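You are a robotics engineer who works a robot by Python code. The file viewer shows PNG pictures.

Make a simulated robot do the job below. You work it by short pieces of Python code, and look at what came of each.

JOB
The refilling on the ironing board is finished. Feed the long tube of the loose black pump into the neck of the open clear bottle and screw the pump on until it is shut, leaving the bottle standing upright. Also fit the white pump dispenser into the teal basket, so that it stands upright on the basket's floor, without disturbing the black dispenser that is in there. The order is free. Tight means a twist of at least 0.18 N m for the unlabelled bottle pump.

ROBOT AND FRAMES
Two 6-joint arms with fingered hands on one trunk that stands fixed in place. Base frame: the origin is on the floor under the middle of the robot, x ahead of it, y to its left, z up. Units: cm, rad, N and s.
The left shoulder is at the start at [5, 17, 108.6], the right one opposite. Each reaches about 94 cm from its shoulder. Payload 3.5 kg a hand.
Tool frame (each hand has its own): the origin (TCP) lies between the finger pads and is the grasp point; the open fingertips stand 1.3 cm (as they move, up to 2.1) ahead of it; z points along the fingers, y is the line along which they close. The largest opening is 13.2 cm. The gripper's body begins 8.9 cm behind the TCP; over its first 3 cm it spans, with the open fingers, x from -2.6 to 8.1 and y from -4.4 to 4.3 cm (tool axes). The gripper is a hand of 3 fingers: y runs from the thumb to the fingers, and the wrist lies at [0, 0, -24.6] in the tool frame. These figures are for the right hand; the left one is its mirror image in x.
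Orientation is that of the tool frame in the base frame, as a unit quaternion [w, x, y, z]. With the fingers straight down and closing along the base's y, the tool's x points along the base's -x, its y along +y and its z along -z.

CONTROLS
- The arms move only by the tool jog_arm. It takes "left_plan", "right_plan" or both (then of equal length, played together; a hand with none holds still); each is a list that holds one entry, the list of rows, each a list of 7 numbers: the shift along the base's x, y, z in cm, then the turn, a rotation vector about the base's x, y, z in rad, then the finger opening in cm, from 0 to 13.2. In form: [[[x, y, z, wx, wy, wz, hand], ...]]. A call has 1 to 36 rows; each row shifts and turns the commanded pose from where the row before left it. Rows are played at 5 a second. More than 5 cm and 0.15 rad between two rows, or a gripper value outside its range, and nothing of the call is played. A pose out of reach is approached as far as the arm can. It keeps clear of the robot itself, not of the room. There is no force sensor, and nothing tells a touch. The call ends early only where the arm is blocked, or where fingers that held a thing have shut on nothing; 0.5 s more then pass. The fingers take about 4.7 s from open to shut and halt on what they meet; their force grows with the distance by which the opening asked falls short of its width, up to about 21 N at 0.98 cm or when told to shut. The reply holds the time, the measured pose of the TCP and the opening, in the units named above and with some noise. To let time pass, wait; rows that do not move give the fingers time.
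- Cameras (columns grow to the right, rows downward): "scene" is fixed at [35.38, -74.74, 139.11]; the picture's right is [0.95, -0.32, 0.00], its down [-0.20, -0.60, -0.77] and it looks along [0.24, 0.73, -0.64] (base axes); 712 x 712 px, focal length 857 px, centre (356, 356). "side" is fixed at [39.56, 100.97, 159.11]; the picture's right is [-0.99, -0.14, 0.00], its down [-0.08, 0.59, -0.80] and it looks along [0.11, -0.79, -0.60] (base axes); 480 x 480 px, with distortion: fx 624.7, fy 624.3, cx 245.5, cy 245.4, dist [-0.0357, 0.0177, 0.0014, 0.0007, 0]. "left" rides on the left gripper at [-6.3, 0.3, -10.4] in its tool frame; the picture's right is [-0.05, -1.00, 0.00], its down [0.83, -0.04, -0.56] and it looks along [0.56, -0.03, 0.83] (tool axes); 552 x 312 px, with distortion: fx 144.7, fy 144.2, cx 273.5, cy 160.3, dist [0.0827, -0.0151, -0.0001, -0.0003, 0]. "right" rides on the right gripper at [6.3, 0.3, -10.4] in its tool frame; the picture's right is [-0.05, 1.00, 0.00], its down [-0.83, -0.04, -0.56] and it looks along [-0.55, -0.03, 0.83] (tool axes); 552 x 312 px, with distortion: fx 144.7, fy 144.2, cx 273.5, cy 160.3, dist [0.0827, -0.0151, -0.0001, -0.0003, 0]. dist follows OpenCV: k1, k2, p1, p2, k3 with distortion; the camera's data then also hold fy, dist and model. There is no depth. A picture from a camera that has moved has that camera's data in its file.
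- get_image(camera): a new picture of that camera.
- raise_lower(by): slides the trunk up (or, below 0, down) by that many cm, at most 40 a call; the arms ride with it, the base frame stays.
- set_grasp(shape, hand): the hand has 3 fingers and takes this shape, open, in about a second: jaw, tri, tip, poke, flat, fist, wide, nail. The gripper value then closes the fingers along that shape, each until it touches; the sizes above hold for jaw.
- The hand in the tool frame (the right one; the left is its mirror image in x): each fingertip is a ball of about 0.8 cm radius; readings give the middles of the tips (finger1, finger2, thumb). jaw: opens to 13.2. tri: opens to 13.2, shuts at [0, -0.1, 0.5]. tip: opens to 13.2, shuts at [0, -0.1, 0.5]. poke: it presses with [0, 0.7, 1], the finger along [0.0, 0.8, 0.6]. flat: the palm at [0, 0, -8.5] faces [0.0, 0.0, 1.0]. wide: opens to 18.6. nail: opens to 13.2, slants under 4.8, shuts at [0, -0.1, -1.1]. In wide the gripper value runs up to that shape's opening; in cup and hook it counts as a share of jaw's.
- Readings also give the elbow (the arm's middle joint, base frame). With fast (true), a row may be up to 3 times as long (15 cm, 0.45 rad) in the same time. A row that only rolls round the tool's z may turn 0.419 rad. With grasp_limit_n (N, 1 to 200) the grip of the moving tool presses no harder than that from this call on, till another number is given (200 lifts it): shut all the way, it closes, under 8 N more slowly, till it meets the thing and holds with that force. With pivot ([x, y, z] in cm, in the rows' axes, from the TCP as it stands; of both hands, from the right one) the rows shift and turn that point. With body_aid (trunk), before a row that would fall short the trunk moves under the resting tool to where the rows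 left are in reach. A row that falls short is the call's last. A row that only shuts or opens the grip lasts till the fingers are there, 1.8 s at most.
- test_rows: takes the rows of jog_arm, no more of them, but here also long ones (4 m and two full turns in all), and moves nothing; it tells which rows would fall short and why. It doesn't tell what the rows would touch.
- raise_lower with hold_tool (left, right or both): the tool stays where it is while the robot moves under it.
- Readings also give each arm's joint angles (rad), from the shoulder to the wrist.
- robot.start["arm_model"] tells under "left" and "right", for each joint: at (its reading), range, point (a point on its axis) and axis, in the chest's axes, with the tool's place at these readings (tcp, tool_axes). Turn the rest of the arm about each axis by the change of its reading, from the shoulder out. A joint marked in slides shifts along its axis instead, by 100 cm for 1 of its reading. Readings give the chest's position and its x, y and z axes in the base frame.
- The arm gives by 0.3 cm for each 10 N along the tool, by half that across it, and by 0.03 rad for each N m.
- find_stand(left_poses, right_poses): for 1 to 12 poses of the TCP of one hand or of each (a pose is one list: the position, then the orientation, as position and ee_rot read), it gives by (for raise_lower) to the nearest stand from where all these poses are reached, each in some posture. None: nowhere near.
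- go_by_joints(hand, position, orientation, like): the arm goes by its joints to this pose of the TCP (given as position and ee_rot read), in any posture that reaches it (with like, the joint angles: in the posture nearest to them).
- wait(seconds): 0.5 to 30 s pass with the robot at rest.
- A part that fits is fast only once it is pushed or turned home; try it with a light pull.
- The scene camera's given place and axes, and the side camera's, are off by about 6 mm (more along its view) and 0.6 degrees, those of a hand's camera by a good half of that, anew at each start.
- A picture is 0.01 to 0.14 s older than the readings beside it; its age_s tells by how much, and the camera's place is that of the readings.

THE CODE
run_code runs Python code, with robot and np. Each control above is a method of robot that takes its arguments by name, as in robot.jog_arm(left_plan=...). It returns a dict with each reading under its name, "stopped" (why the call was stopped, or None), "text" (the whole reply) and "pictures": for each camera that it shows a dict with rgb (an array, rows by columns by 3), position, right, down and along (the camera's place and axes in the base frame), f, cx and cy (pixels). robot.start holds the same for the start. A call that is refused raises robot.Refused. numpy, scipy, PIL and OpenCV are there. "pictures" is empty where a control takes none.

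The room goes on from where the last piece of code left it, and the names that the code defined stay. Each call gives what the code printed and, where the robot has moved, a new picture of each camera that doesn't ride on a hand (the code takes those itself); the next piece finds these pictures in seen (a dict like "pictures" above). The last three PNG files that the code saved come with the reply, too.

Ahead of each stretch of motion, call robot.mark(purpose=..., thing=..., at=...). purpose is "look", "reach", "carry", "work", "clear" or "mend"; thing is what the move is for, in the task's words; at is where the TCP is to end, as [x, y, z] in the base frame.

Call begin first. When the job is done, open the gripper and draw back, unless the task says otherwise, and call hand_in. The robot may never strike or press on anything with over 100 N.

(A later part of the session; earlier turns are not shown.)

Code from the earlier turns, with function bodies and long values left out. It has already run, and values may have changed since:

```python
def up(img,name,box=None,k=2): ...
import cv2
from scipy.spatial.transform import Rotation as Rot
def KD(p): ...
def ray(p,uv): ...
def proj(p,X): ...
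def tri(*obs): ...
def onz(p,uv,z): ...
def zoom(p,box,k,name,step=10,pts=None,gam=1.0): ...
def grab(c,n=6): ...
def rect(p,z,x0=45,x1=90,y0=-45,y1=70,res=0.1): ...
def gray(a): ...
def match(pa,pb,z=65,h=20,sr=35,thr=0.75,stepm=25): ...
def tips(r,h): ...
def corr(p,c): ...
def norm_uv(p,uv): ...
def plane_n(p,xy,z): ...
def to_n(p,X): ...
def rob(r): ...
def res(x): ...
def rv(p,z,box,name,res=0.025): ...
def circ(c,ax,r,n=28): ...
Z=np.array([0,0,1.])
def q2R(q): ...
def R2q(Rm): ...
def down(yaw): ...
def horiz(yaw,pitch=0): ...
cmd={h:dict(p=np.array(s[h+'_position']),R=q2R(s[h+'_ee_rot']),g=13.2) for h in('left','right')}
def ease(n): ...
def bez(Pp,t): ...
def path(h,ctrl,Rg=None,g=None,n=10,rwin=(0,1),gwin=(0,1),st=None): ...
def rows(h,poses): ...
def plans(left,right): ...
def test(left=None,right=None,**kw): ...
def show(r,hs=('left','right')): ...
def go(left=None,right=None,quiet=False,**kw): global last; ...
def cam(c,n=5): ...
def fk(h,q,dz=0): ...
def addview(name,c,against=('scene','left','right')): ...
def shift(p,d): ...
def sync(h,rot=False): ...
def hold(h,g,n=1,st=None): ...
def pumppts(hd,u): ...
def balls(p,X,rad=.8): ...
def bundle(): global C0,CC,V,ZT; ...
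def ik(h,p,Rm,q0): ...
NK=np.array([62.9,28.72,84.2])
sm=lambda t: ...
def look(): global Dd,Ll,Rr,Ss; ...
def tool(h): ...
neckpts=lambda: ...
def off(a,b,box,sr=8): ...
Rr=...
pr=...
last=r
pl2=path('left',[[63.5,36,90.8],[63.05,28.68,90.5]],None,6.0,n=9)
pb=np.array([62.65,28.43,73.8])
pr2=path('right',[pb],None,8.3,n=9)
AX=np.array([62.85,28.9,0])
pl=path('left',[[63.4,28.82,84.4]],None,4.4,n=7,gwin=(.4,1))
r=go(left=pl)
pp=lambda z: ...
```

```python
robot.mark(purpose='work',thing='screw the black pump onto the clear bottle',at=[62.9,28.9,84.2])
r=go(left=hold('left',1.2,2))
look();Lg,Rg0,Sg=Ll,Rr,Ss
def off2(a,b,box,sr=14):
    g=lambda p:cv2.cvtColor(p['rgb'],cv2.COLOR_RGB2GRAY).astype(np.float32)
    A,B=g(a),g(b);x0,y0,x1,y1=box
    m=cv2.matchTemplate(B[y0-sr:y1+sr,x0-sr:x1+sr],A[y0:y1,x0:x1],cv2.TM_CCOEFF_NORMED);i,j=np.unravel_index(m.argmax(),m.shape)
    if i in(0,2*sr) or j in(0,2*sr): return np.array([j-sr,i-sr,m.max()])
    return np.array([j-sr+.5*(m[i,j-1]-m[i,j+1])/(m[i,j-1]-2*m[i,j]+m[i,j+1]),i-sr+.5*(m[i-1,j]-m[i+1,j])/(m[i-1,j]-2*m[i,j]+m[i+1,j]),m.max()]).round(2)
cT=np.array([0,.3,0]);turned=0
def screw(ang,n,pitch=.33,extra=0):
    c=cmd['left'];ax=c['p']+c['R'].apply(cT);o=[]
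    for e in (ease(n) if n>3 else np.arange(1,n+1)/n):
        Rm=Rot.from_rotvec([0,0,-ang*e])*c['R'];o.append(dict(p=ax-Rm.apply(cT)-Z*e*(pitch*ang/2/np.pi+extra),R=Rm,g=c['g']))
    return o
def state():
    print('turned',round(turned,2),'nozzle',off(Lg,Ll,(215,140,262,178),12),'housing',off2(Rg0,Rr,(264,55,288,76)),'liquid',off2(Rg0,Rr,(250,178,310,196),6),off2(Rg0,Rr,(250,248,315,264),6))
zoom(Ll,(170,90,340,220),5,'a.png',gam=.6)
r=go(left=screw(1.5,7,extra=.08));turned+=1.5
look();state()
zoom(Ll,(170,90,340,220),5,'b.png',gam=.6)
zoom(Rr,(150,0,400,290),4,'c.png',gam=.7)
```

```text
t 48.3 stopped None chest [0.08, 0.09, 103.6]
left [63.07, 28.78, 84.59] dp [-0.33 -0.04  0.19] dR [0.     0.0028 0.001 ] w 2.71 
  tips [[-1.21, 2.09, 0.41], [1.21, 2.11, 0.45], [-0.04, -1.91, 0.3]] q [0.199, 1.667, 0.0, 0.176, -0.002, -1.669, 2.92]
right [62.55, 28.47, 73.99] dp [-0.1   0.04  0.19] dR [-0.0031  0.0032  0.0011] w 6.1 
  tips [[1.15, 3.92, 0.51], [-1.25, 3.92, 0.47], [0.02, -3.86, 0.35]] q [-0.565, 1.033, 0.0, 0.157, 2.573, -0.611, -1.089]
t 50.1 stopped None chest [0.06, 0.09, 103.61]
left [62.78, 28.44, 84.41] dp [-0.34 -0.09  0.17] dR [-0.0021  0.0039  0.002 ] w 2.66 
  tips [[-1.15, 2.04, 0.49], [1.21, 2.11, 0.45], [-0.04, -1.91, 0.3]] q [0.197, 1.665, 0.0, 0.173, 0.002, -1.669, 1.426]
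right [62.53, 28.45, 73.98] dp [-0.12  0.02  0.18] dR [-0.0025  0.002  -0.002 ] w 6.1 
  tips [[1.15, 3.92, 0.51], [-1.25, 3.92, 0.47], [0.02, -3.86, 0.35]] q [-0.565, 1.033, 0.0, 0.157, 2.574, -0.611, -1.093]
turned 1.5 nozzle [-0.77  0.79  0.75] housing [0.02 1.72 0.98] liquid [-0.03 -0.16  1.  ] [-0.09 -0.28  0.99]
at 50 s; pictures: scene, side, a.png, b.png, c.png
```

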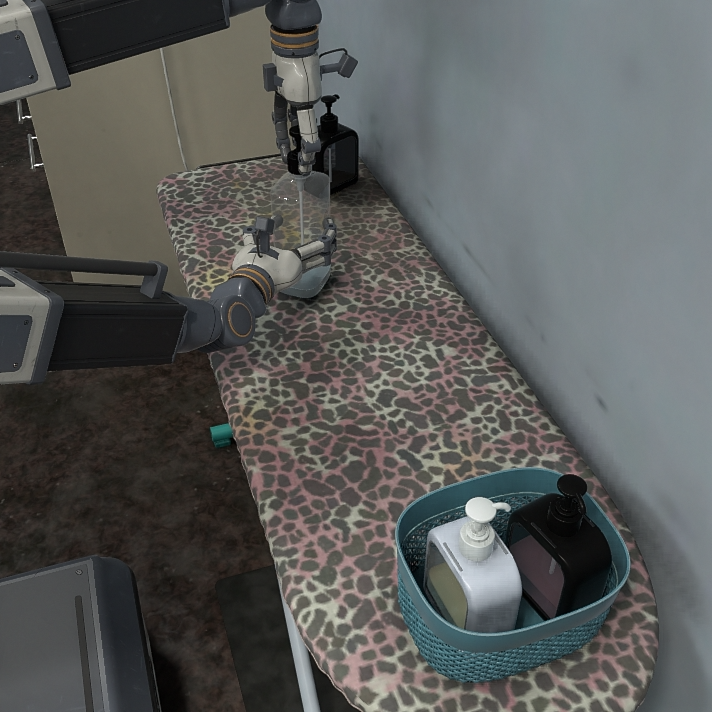

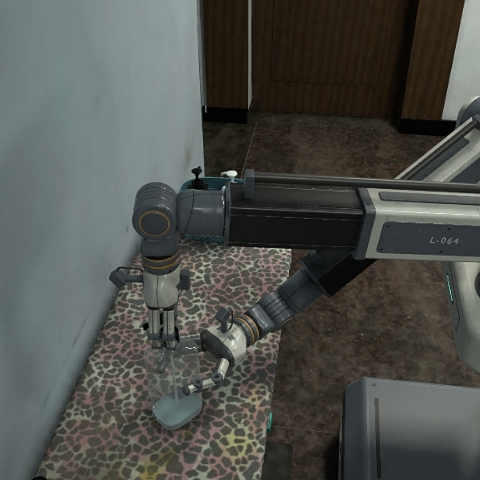

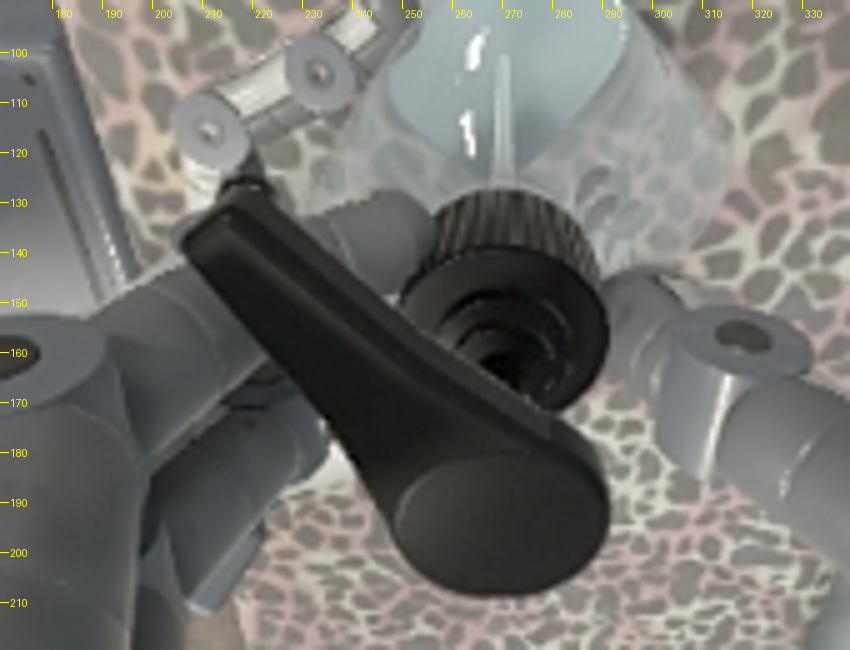

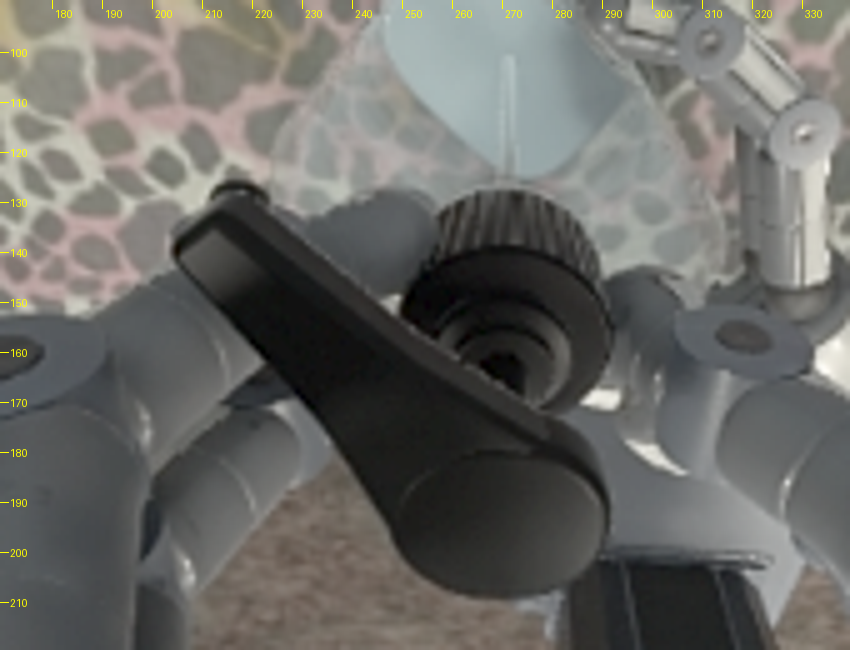

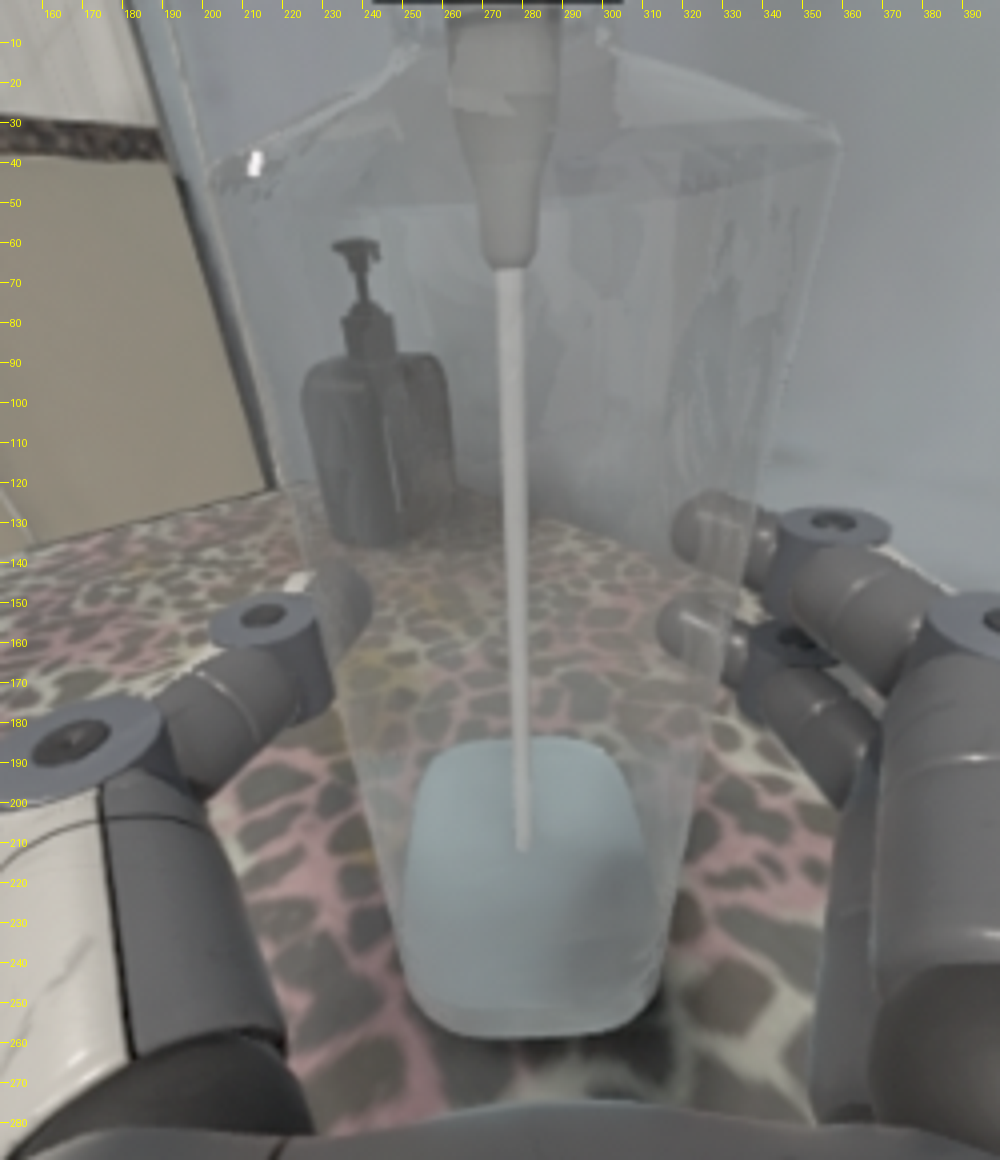

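```python
def edge(p):
    g=np.log(cv2.GaussianBlur(cv2.cvtColor(p['rgb'],cv2.COLOR_RGB2GRAY).astype(np.float32),(0,0),.7)+4);return g
pL,RL=tool('left');LT=dict(Ll);LT['position']=RL.inv().apply(Ll['position']-pL)
for k in('right','down','along'):LT[k]=RL.inv().apply(Ll[k])
hc=onz(LT,(270,194),-4.15)
from scipy.ndimage import map_coordinates
def nozzle(p):
    g=edge(p);A=np.radians(np.arange(-80,80,.25));sc=[]
    for a in A:
        d=np.array([-np.cos(a),np.sin(a),0]);n=np.array([np.sin(a),np.cos(a),0])
        X=[hc+d*t+n*w_+[0,0,z] for t in np.arange(2.4,4.1,.2) for w_ in(-.35,0,.35) for z in(0.1,.6)]
        uv=proj(LT,X);sc.append(np.minimum(map_coordinates(g,uv.T[::-1],order=1),4.2).mean())
    return np.degrees(A[np.argmin(sc)])
print(hc,nozzle(Lg),nozzle(Ll))
a0=nozzle(Ll)
def state():
    print('turned',round(turned,2),'j7',last['left_joint angles'][6],'w',last['left_gripper_width'],'dR',(q2R(last['left_ee_rot'])*cmd['left']['R'].inv()).as_rotvec().round(4),'nozzle',nozzle(Ll),'housing',off2(Rg0,Rr,(264,55,288,76),18),'liquid',off2(Rg0,Rr,(250,178,310,196),6),off2(Rg0,Rr,(250,248,315,264),6))
assert 20<a0<45
for k in range(6):
    r=go(left=screw(.73,3),quiet=True);turned+=.73
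    Ll,Rr=cam('left',3),cam('right',3);state()
    if r['stopped'] or abs(nozzle(Ll)-a0)>5 or abs(off2(Rg0,Rr,(250,248,315,264),6)[0])>1.5: break
look()
zoom(Ll,(170,90,340,220),5,'b.png',gam=.6)
zoom(Rr,(150,0,400,290),4,'c.png',gam=.7)
zoom(Ss,(240,90,360,210),8,'a.png',gam=.7)
```

```text
[-0.13248533  0.21437187 -4.15      ] 42.75 40.25
turned 2.23 j7 0.689 w 2.66 dR [-0.0038  0.0013 -0.0015] nozzle 44.5 housing [-0.41  2.73  0.95] liquid [ 0.07 -0.24  0.99] [ 0.28 -0.56  0.98]
turned 2.96 j7 -0.045 w 2.65 dR [-0.003   0.0026 -0.0023] nozzle 42.0 housing [-0.9   3.41  0.95] liquid [ 0.04 -0.23  0.99] [ 0.29 -0.66  0.99]
turned 3.69 j7 -0.773 w 2.65 dR [-0.0038  0.007   0.0017] nozzle 41.75 housing [-0.74  4.    0.96] liquid [-0.1  -0.05  1.  ] [ 0.   -0.12  1.  ]
turned 4.42 j7 -1.511 w 2.65 dR [-0.002  -0.0003 -0.0068] nozzle 42.5 housing [-0.72  4.63  0.95] liquid [-0.11  0.04  1.  ] [0.03 0.05 1.  ]
turned 5.15 j7 -2.232 w 2.64 dR [0.0009 0.0039 0.0005] nozzle 42.0 housing [-0.64  5.37  0.93] liquid [-0.1  -0.09  1.  ] [-0.02 -0.15  1.  ]
turned 5.88 j7 -2.962 w 2.64 dR [-0.0017  0.0011  0.0002] nozzle 39.5 housing [-0.9   6.23  0.95] liquid [-0.26 -0.01  0.99] [-0.45 -0.17  0.99]
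at 56 s; pictures: scene, side, b.png, c.png, a.png
```

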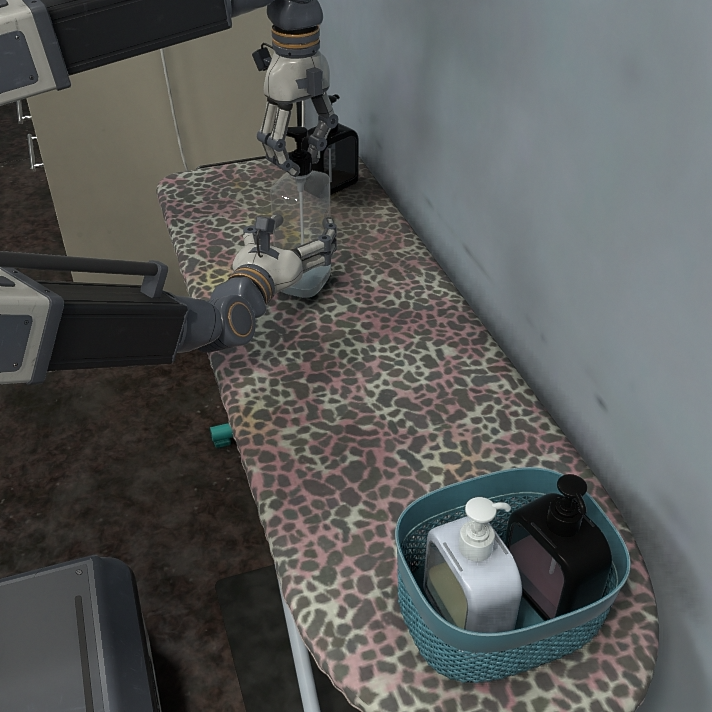

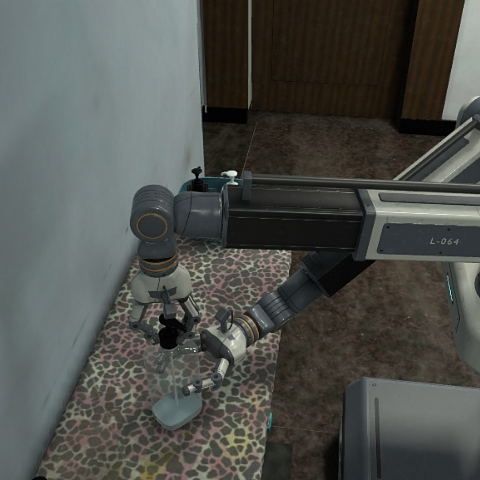

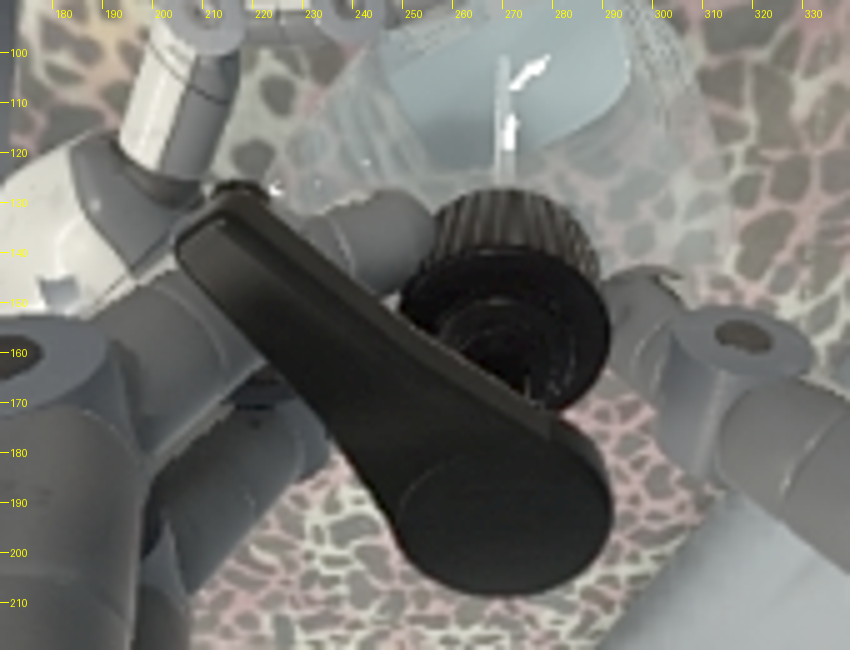

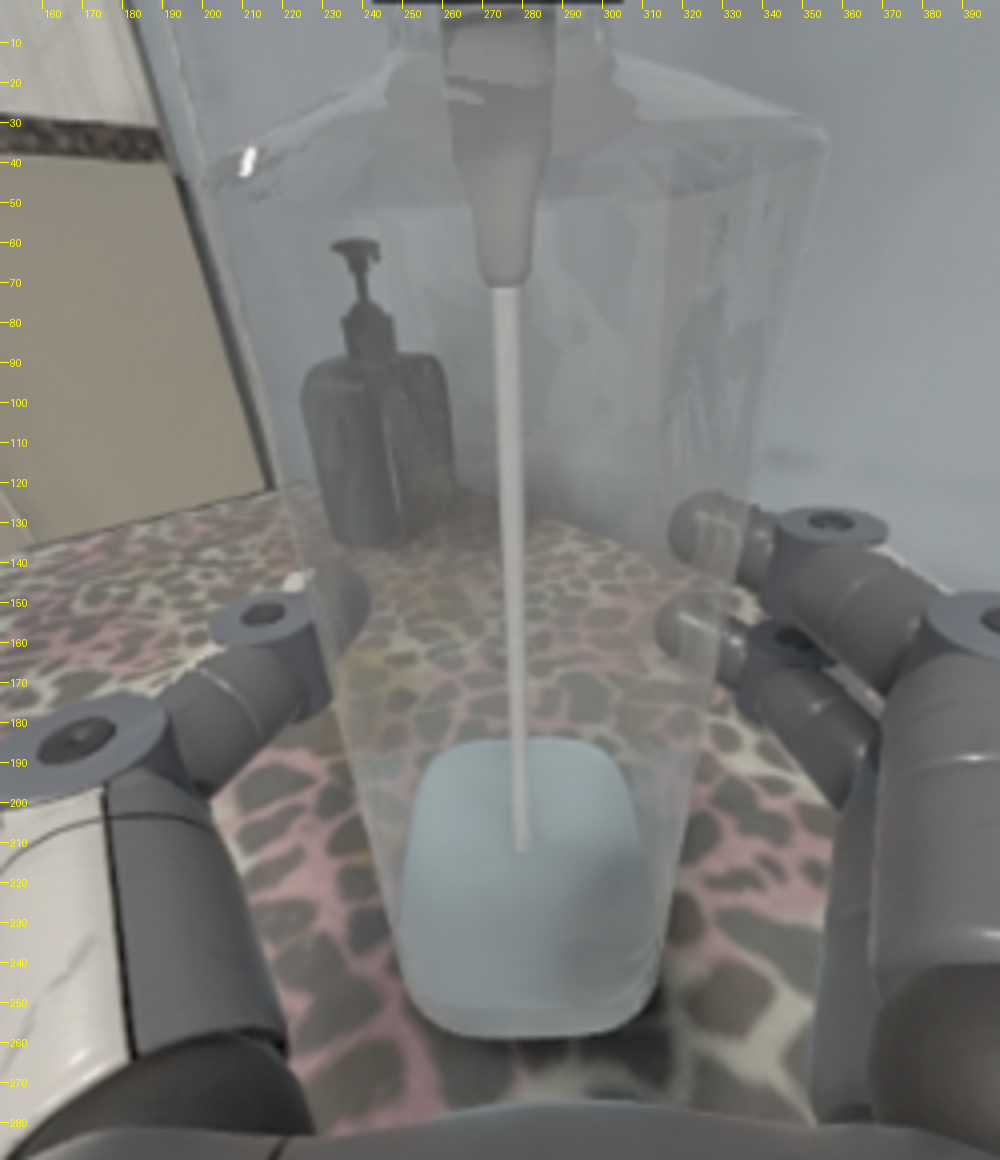

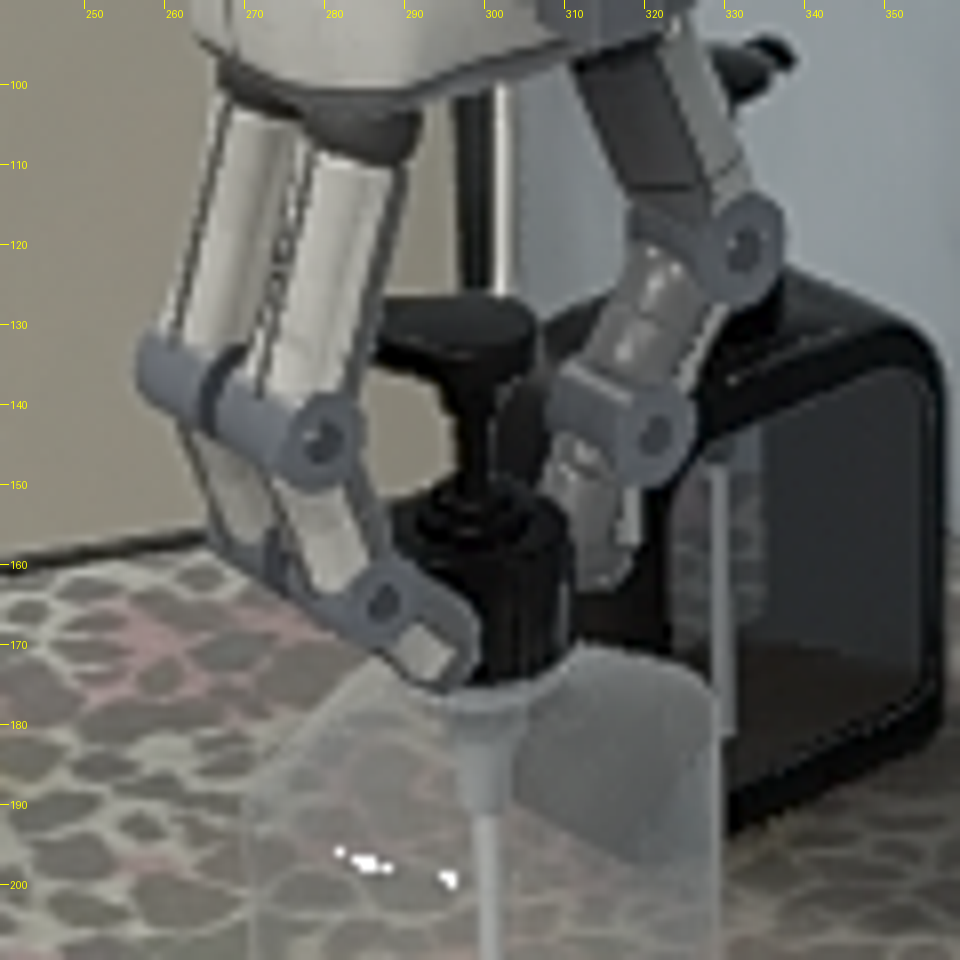

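```python
r=go(left=hold('left',9.5,2),quiet=True)
print(r['left_gripper_width'],r['left_fingertips'])
assert r['left_gripper_width']>9.2
look();Rop=Rr;Sop=Ss;state()
zoom(Ss,(240,90,360,210),8,'a.png',gam=.7)
pl=screw(-4.5,15,pitch=0,extra=-.08)
pl[-1]['g']=7.5;pl[-2]['g']=8.5
r=go(left=pl)
look();state()
zoom(Ll,(170,90,370,270),5,'b.png',gam=.6)
zoom(Ss,(240,90,360,210),8,'c.png',gam=.7)
```

```text
9.22 [[-1.27, 5.51, 0.43], [1.18, 5.61, 0.44], [0.01, -5.6, 0.39]]
turned 5.88 j7 -2.957 w 9.22 dR [0.0039 0.0022 0.0046] nozzle 43.25 housing [-1.17  6.61  0.93] liquid [-0.22 -0.43  0.97] [-0.39 -1.03  0.99]
t 61.9 stopped None chest [0.08, 0.09, 103.6]
left [62.95, 28.46, 84.47] dp [-0.2  -0.07  0.38] dR [0.0038 0.0023 0.0062] w 7.7 
  tips [[-1.23, 4.51, 0.57], [1.16, 4.43, 0.46], [-0.01, -4.71, 0.46]] q [0.195, 1.663, 0.0, 0.173, -0.003, -1.663, 1.552]
right [62.49, 28.43, 73.96] dp [-0.16  0.    0.16] dR [-0.0063  0.0001 -0.0008] w 6.11 
  tips [[1.15, 3.92, 0.51], [-1.18, 3.79, 0.46], [0.04, -3.94, 0.35]] q [-0.565, 1.031, 0.0, 0.155, 2.573, -0.613, -1.094]
turned 5.88 j7 1.552 w 7.7 dR [0.0038 0.0023 0.0062] nozzle 6.75 housing [-1.16  6.64  0.93] liquid [-0.23 -0.46  0.97] [-0.42 -1.07  0.99]
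at 62 s; pictures: scene, side, a.png, b.png, c.png
```

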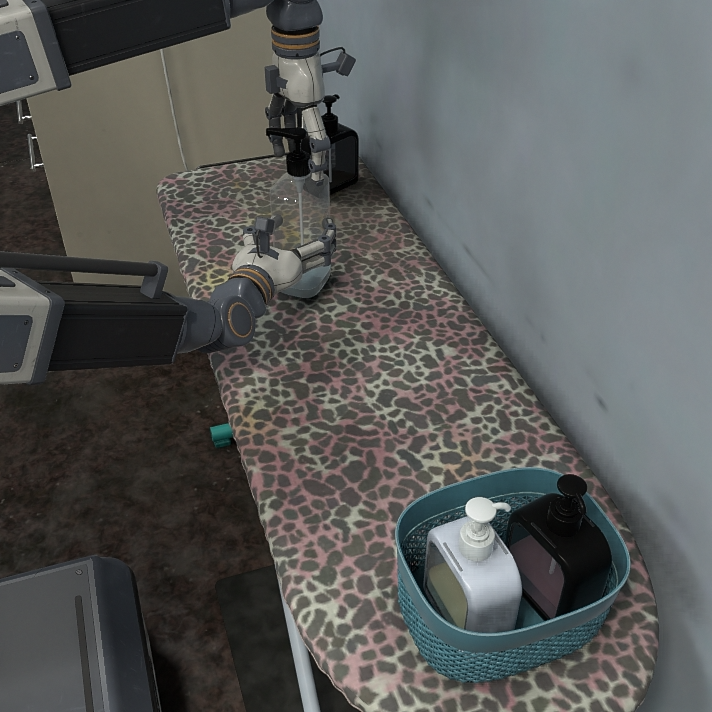

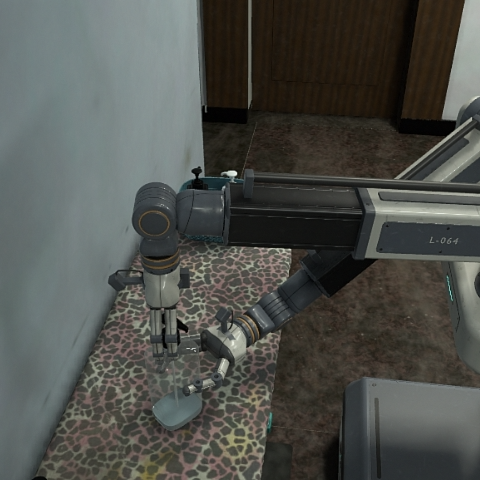

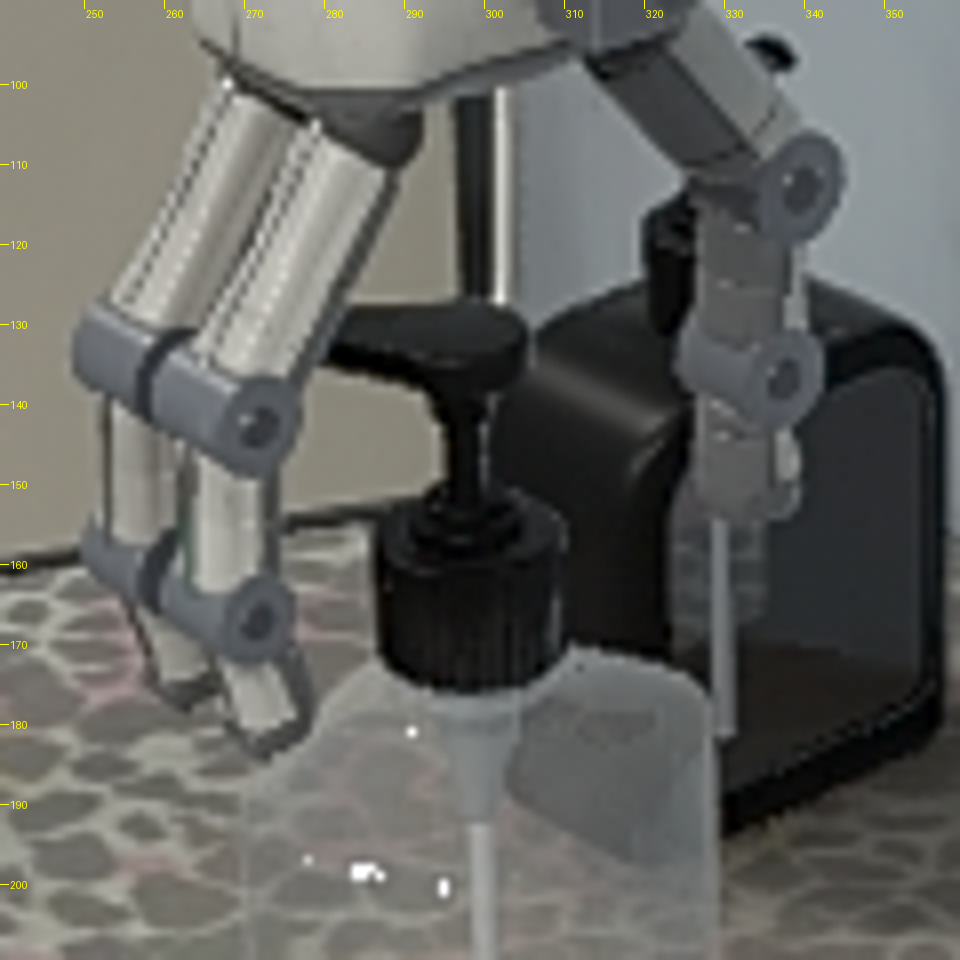

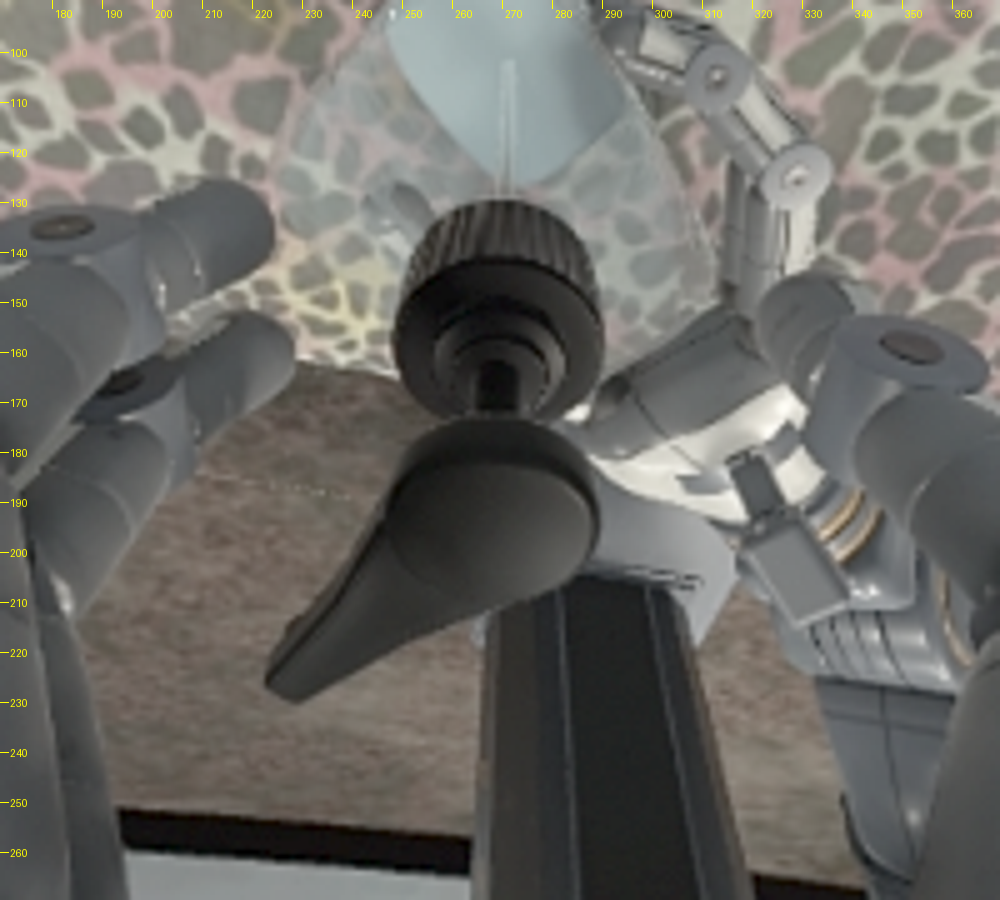

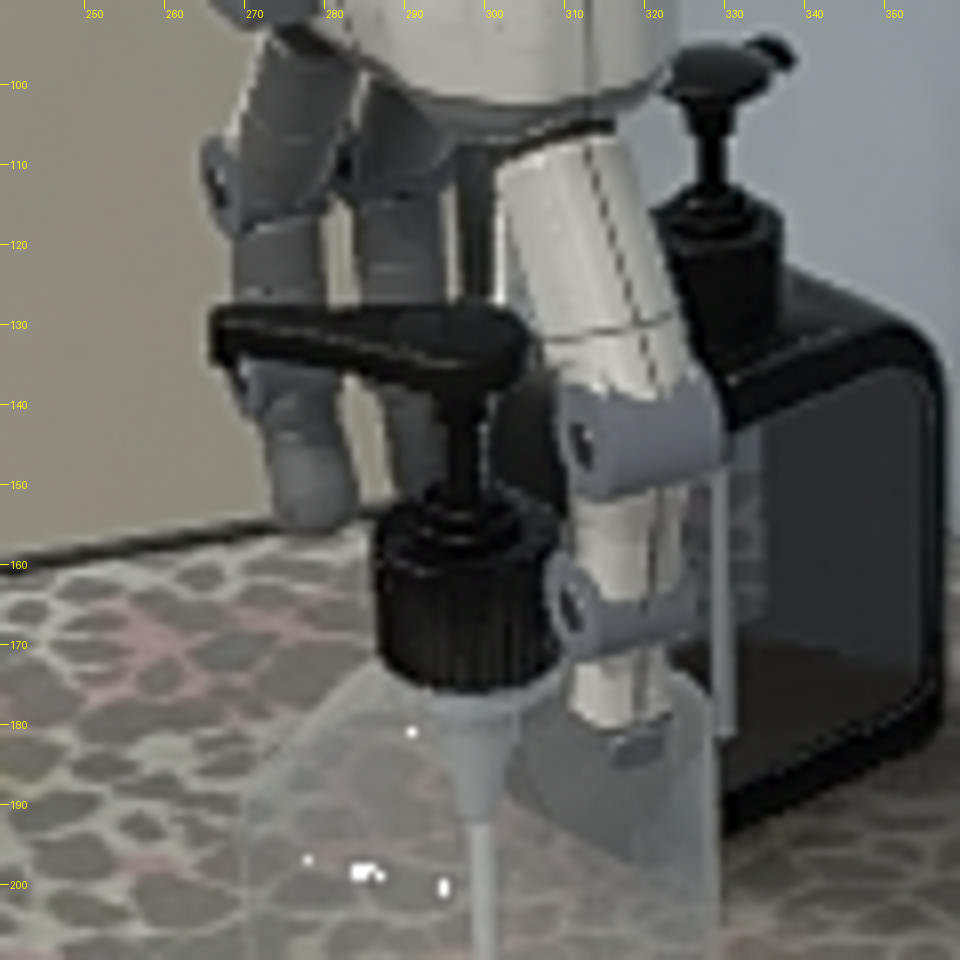

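```python
def nozzle(p):
    g=edge(p);A=np.radians(np.arange(120,230,.25));sc=[]
    for a in A:
        d=np.array([-np.cos(a),np.sin(a),0]);n=np.array([np.sin(a),np.cos(a),0])
        X=[hc+d*t+n*w_+[0,0,z] for t in np.arange(2.4,4.1,.2) for w_ in(-.45,-.2,0,.2,.45) for z in(0.1,.6)]
        uv=proj(LT,X);sc.append(np.clip(map_coordinates(g,uv.T[::-1],order=1),3.3,4.0).mean())
    sc=np.array(sc);return np.degrees(A[sc<sc.min()+.03].mean()).round(1)
pl=path('left',[cmd['left']['p']+[-.08,.03,-.05]],None,4.3,n=1)
r=go(left=pl+hold('left',1.2,2,pl[-1]))
look();state();Lg2=Ll;Rg2=Rr;a0=nozzle(Ll)
strip=[Ll['rgb'][110:260,200:320]]
for k in range(6):
    r=go(left=screw(.7,3),quiet=True);turned+=.7
    Ll,Rr=cam('left',3),cam('right',3);state();strip.append(Ll['rgb'][110:260,200:320])
    if r['stopped'] or abs(nozzle(Ll)-a0)>4 or abs(off2(Rg2,Rr,(250,248,315,264),6)[0])>1.2: break
look()
zoom(dict(rgb=np.hstack(strip)),(0,0,120*len(strip),150),2 if len(strip)>4 else 3,'b.png',gam=.6,step=1000)
zoom(Rr,(150,0,400,290),4,'c.png',gam=.7)
zoom(Ss,(240,90,360,210),8,'a.png',gam=.7)
```

```text
t 64.0 stopped None chest [0.09, 0.1, 103.6]
left [62.8, 28.61, 84.39] dp [-0.27  0.05  0.35] dR [0.0038 0.0023 0.0062] w 2.75 
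  tips [[-1.17, 2.0, 0.41], [1.18, 2.13, 0.45], [-0.04, -1.93, 0.31]] q [0.195, 1.663, 0.0, 0.171, -0.005, -1.662, 1.55]
right [62.49, 28.45, 73.98] dp [-0.16  0.02  0.18] dR [-0.0063  0.0001 -0.0008] w 6.11 
  tips [[1.21, 3.88, 0.47], [-1.18, 3.79, 0.46], [0.04, -3.94, 0.35]] q [-0.565, 1.033, 0.0, 0.155, 2.574, -0.613, -1.096]
turned 5.88 j7 1.55 w 2.75 dR [0.0038 0.0023 0.0062] nozzle 199.5 housing [-1.31  6.73  0.92] liquid [-0.25 -0.58  0.97] [-0.3  -1.7   0.99]
turned 6.58 j7 0.846 w 2.74 dR [ 0.0019 -0.0005  0.0042] nozzle 143.8 housing [-1.97  7.15  0.95] liquid [-0.3  -0.11  0.98] [-0.45 -0.39  0.98]
at 66 s; pictures: scene, side, b.png, c.png, a.png
```

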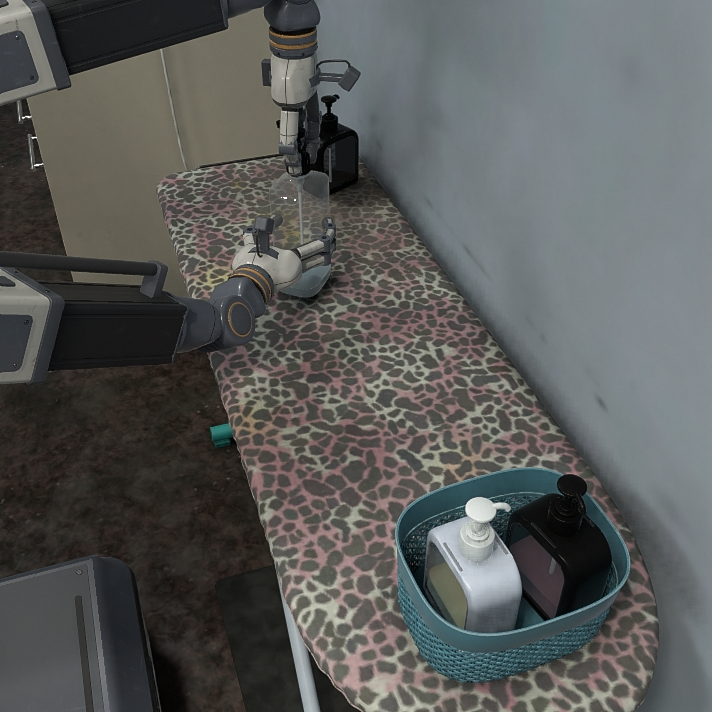

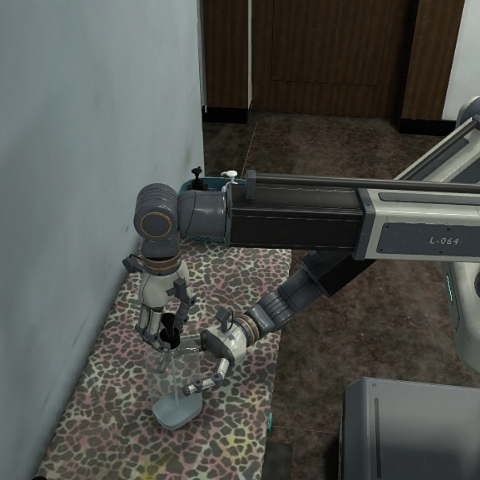

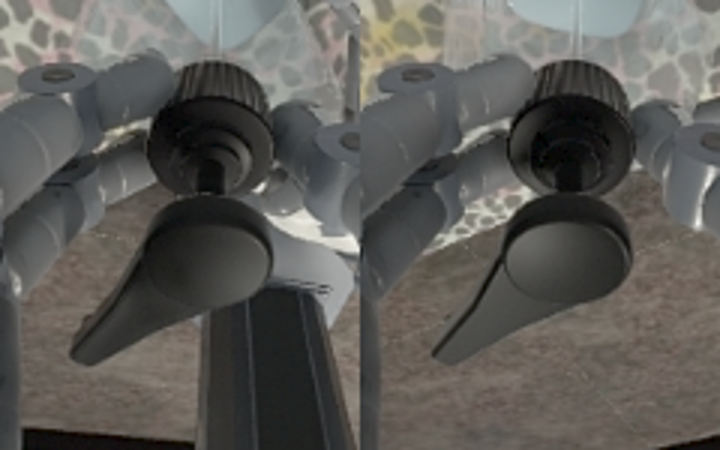

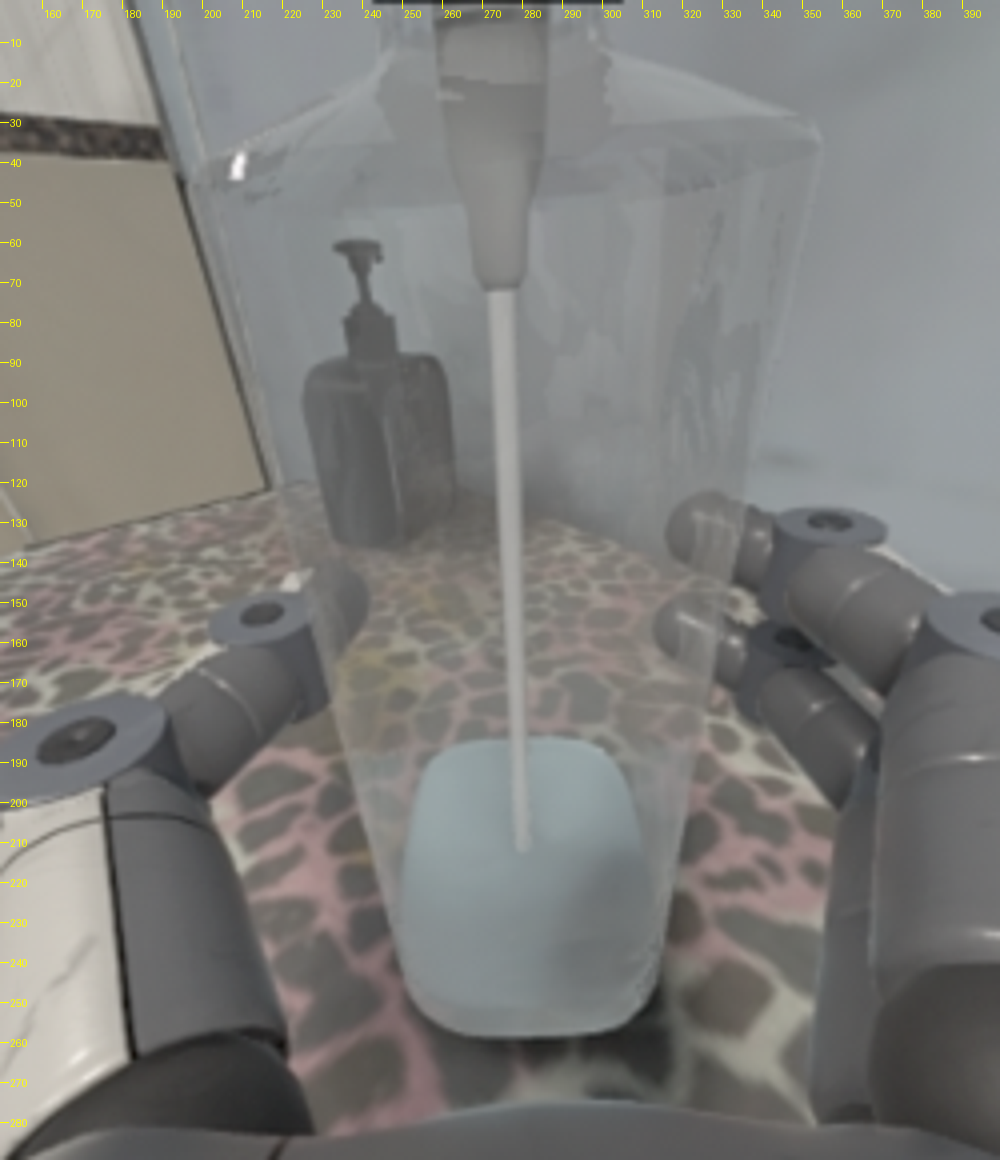

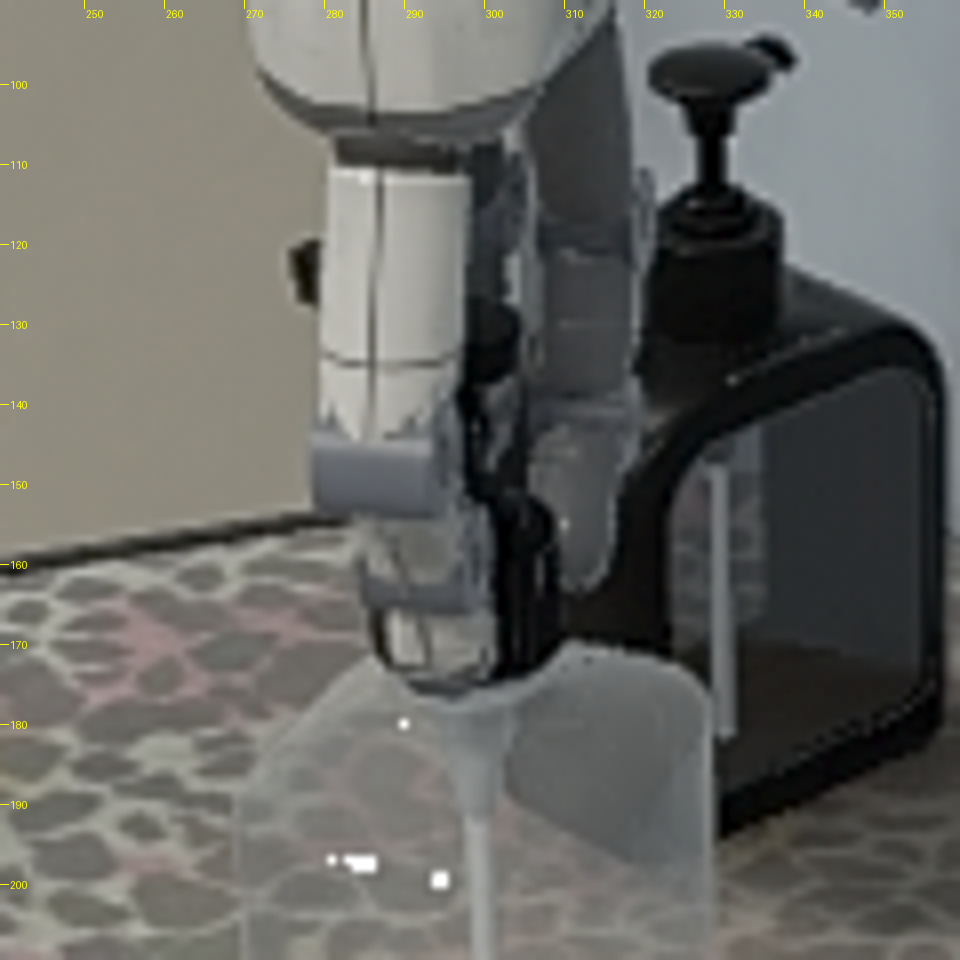

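```python
segs=[((224,227),(241,205)),((230.5,230.5),(252,214.5)),((224.3,228.6),(229,231))]
E=[np.array([onz(LT,np.array(a)*(1-t)+np.array(b)*t,-4.15) for t in np.linspace(0,1,n)]) for (a,b),n in zip(segs,(14,14,6))]
def nozzle(p):
    g=edge(p);gy,gx=np.gradient(g);A=np.arange(-15,70,.25);sc=[]
    for a in A:
        Rm=Rot.from_rotvec([0,0,-np.radians(a)]);s_=[]
        for e in E:
            uv=proj(LT,hc+Rm.apply(e-hc));d=uv[-1]-uv[0];d/=np.linalg.norm(d)
            s_.append(np.sqrt(abs(map_coordinates(gx,uv.T[::-1],order=1)*d[1]-map_coordinates(gy,uv.T[::-1],order=1)*d[0])))
        sc.append(np.concatenate(s_).mean())
    return A[np.argmax(sc)]
print(nozzle(Lg2),nozzle(Ll),proj(LT,hc+Rot.from_rotvec([0,0,-.3]).apply(E[2][0]-hc)))
a0=nozzle(Ll);assert abs(a0-nozzle(Lg2))<3
for k in range(5):
    pl=screw(.7,3)
    if k==0:
        for i,q in enumerate(pl): q['p']=q['p']+np.array([.12,-.04,0])*(i+1)/3
    r=go(left=pl,quiet=True);turned+=.7
    Ll,Rr=cam('left',3),cam('right',3);state();strip.append(Ll['rgb'][110:260,200:320])
    if r['stopped'] or abs(nozzle(Ll)-a0)>4 or abs(off2(Rg2,Rr,(250,248,315,264),6)[0])>1.5: break
look()
zoom(dict(rgb=np.hstack(strip[-4:])),(0,0,120*len(strip[-4:]),150),3,'b.png',gam=.6,step=1000)
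zoom(Rr,(150,0,400,290),4,'c.png',gam=.7)
zoom(Ss,(240,90,360,210),8,'a.png',gam=.7)
```

```text
2.75 -0.25 [[242.08075167 234.71669369]]
Traceback (most recent call last):
  File "code36", line 14, in <module>
    a0=nozzle(Ll);assert abs(a0-nozzle(Lg2))<3
                         ^^^^^^^^^^^^^^^^^^^^^
AssertionError
at 66 s; pictures: none, as the robot has not moved
```

```python
for k in range(5):
    pl=screw(.7,3)
    if k==0:
        for i,q in enumerate(pl): q['p']=q['p']+np.array([.12,-.04,0])*(i+1)/3
    r=go(left=pl,quiet=True);turned+=.7
    Ll,Rr=cam('left',3),cam('right',3);state();strip.append(Ll['rgb'][110:260,200:320])
    if r['stopped'] or abs(nozzle(Ll))>5 or abs(off2(Rg2,Rr,(250,248,315,264),6)[0])>1.5: break
look()
zoom(dict(rgb=np.hstack(strip[-4:])),(0,0,120*len(strip[-4:]),150),3,'b.png',gam=.6,step=1000)
zoom(Rr,(150,0,400,290),4,'c.png',gam=.7)
zoom(Ss,(240,90,360,210),8,'a.png',gam=.7)
```

```text
turned 7.28 j7 0.143 w 2.74 dR [0.0012 0.0016 0.0002] nozzle 0.5 housing [-1.97  7.55  0.93] liquid [-0.44  0.15  0.97] [-0.54  0.69  0.98]
turned 7.98 j7 -0.565 w 2.74 dR [-0.0023  0.0033 -0.0006] nozzle 1.5 housing [-1.98  8.03  0.94] liquid [-0.47  0.34  0.96] [-0.25  1.32  0.98]
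turned 8.68 j7 -1.265 w 2.74 dR [-0.0005  0.0019 -0.0003] nozzle 3.25 housing [-1.26  8.45  0.93] liquid [-0.62  0.63  0.97] [-0.69  2.01  0.99]
turned 9.38 j7 -1.96 w 2.6 dR [ 0.002  -0.0002  0.0062] nozzle 9.5 housing [-1.38  9.33  0.92] liquid [-0.76  0.29  0.97] [-0.9   1.25  0.98]
at 70 s; pictures: scene, side, b.png, c.png, a.png
```

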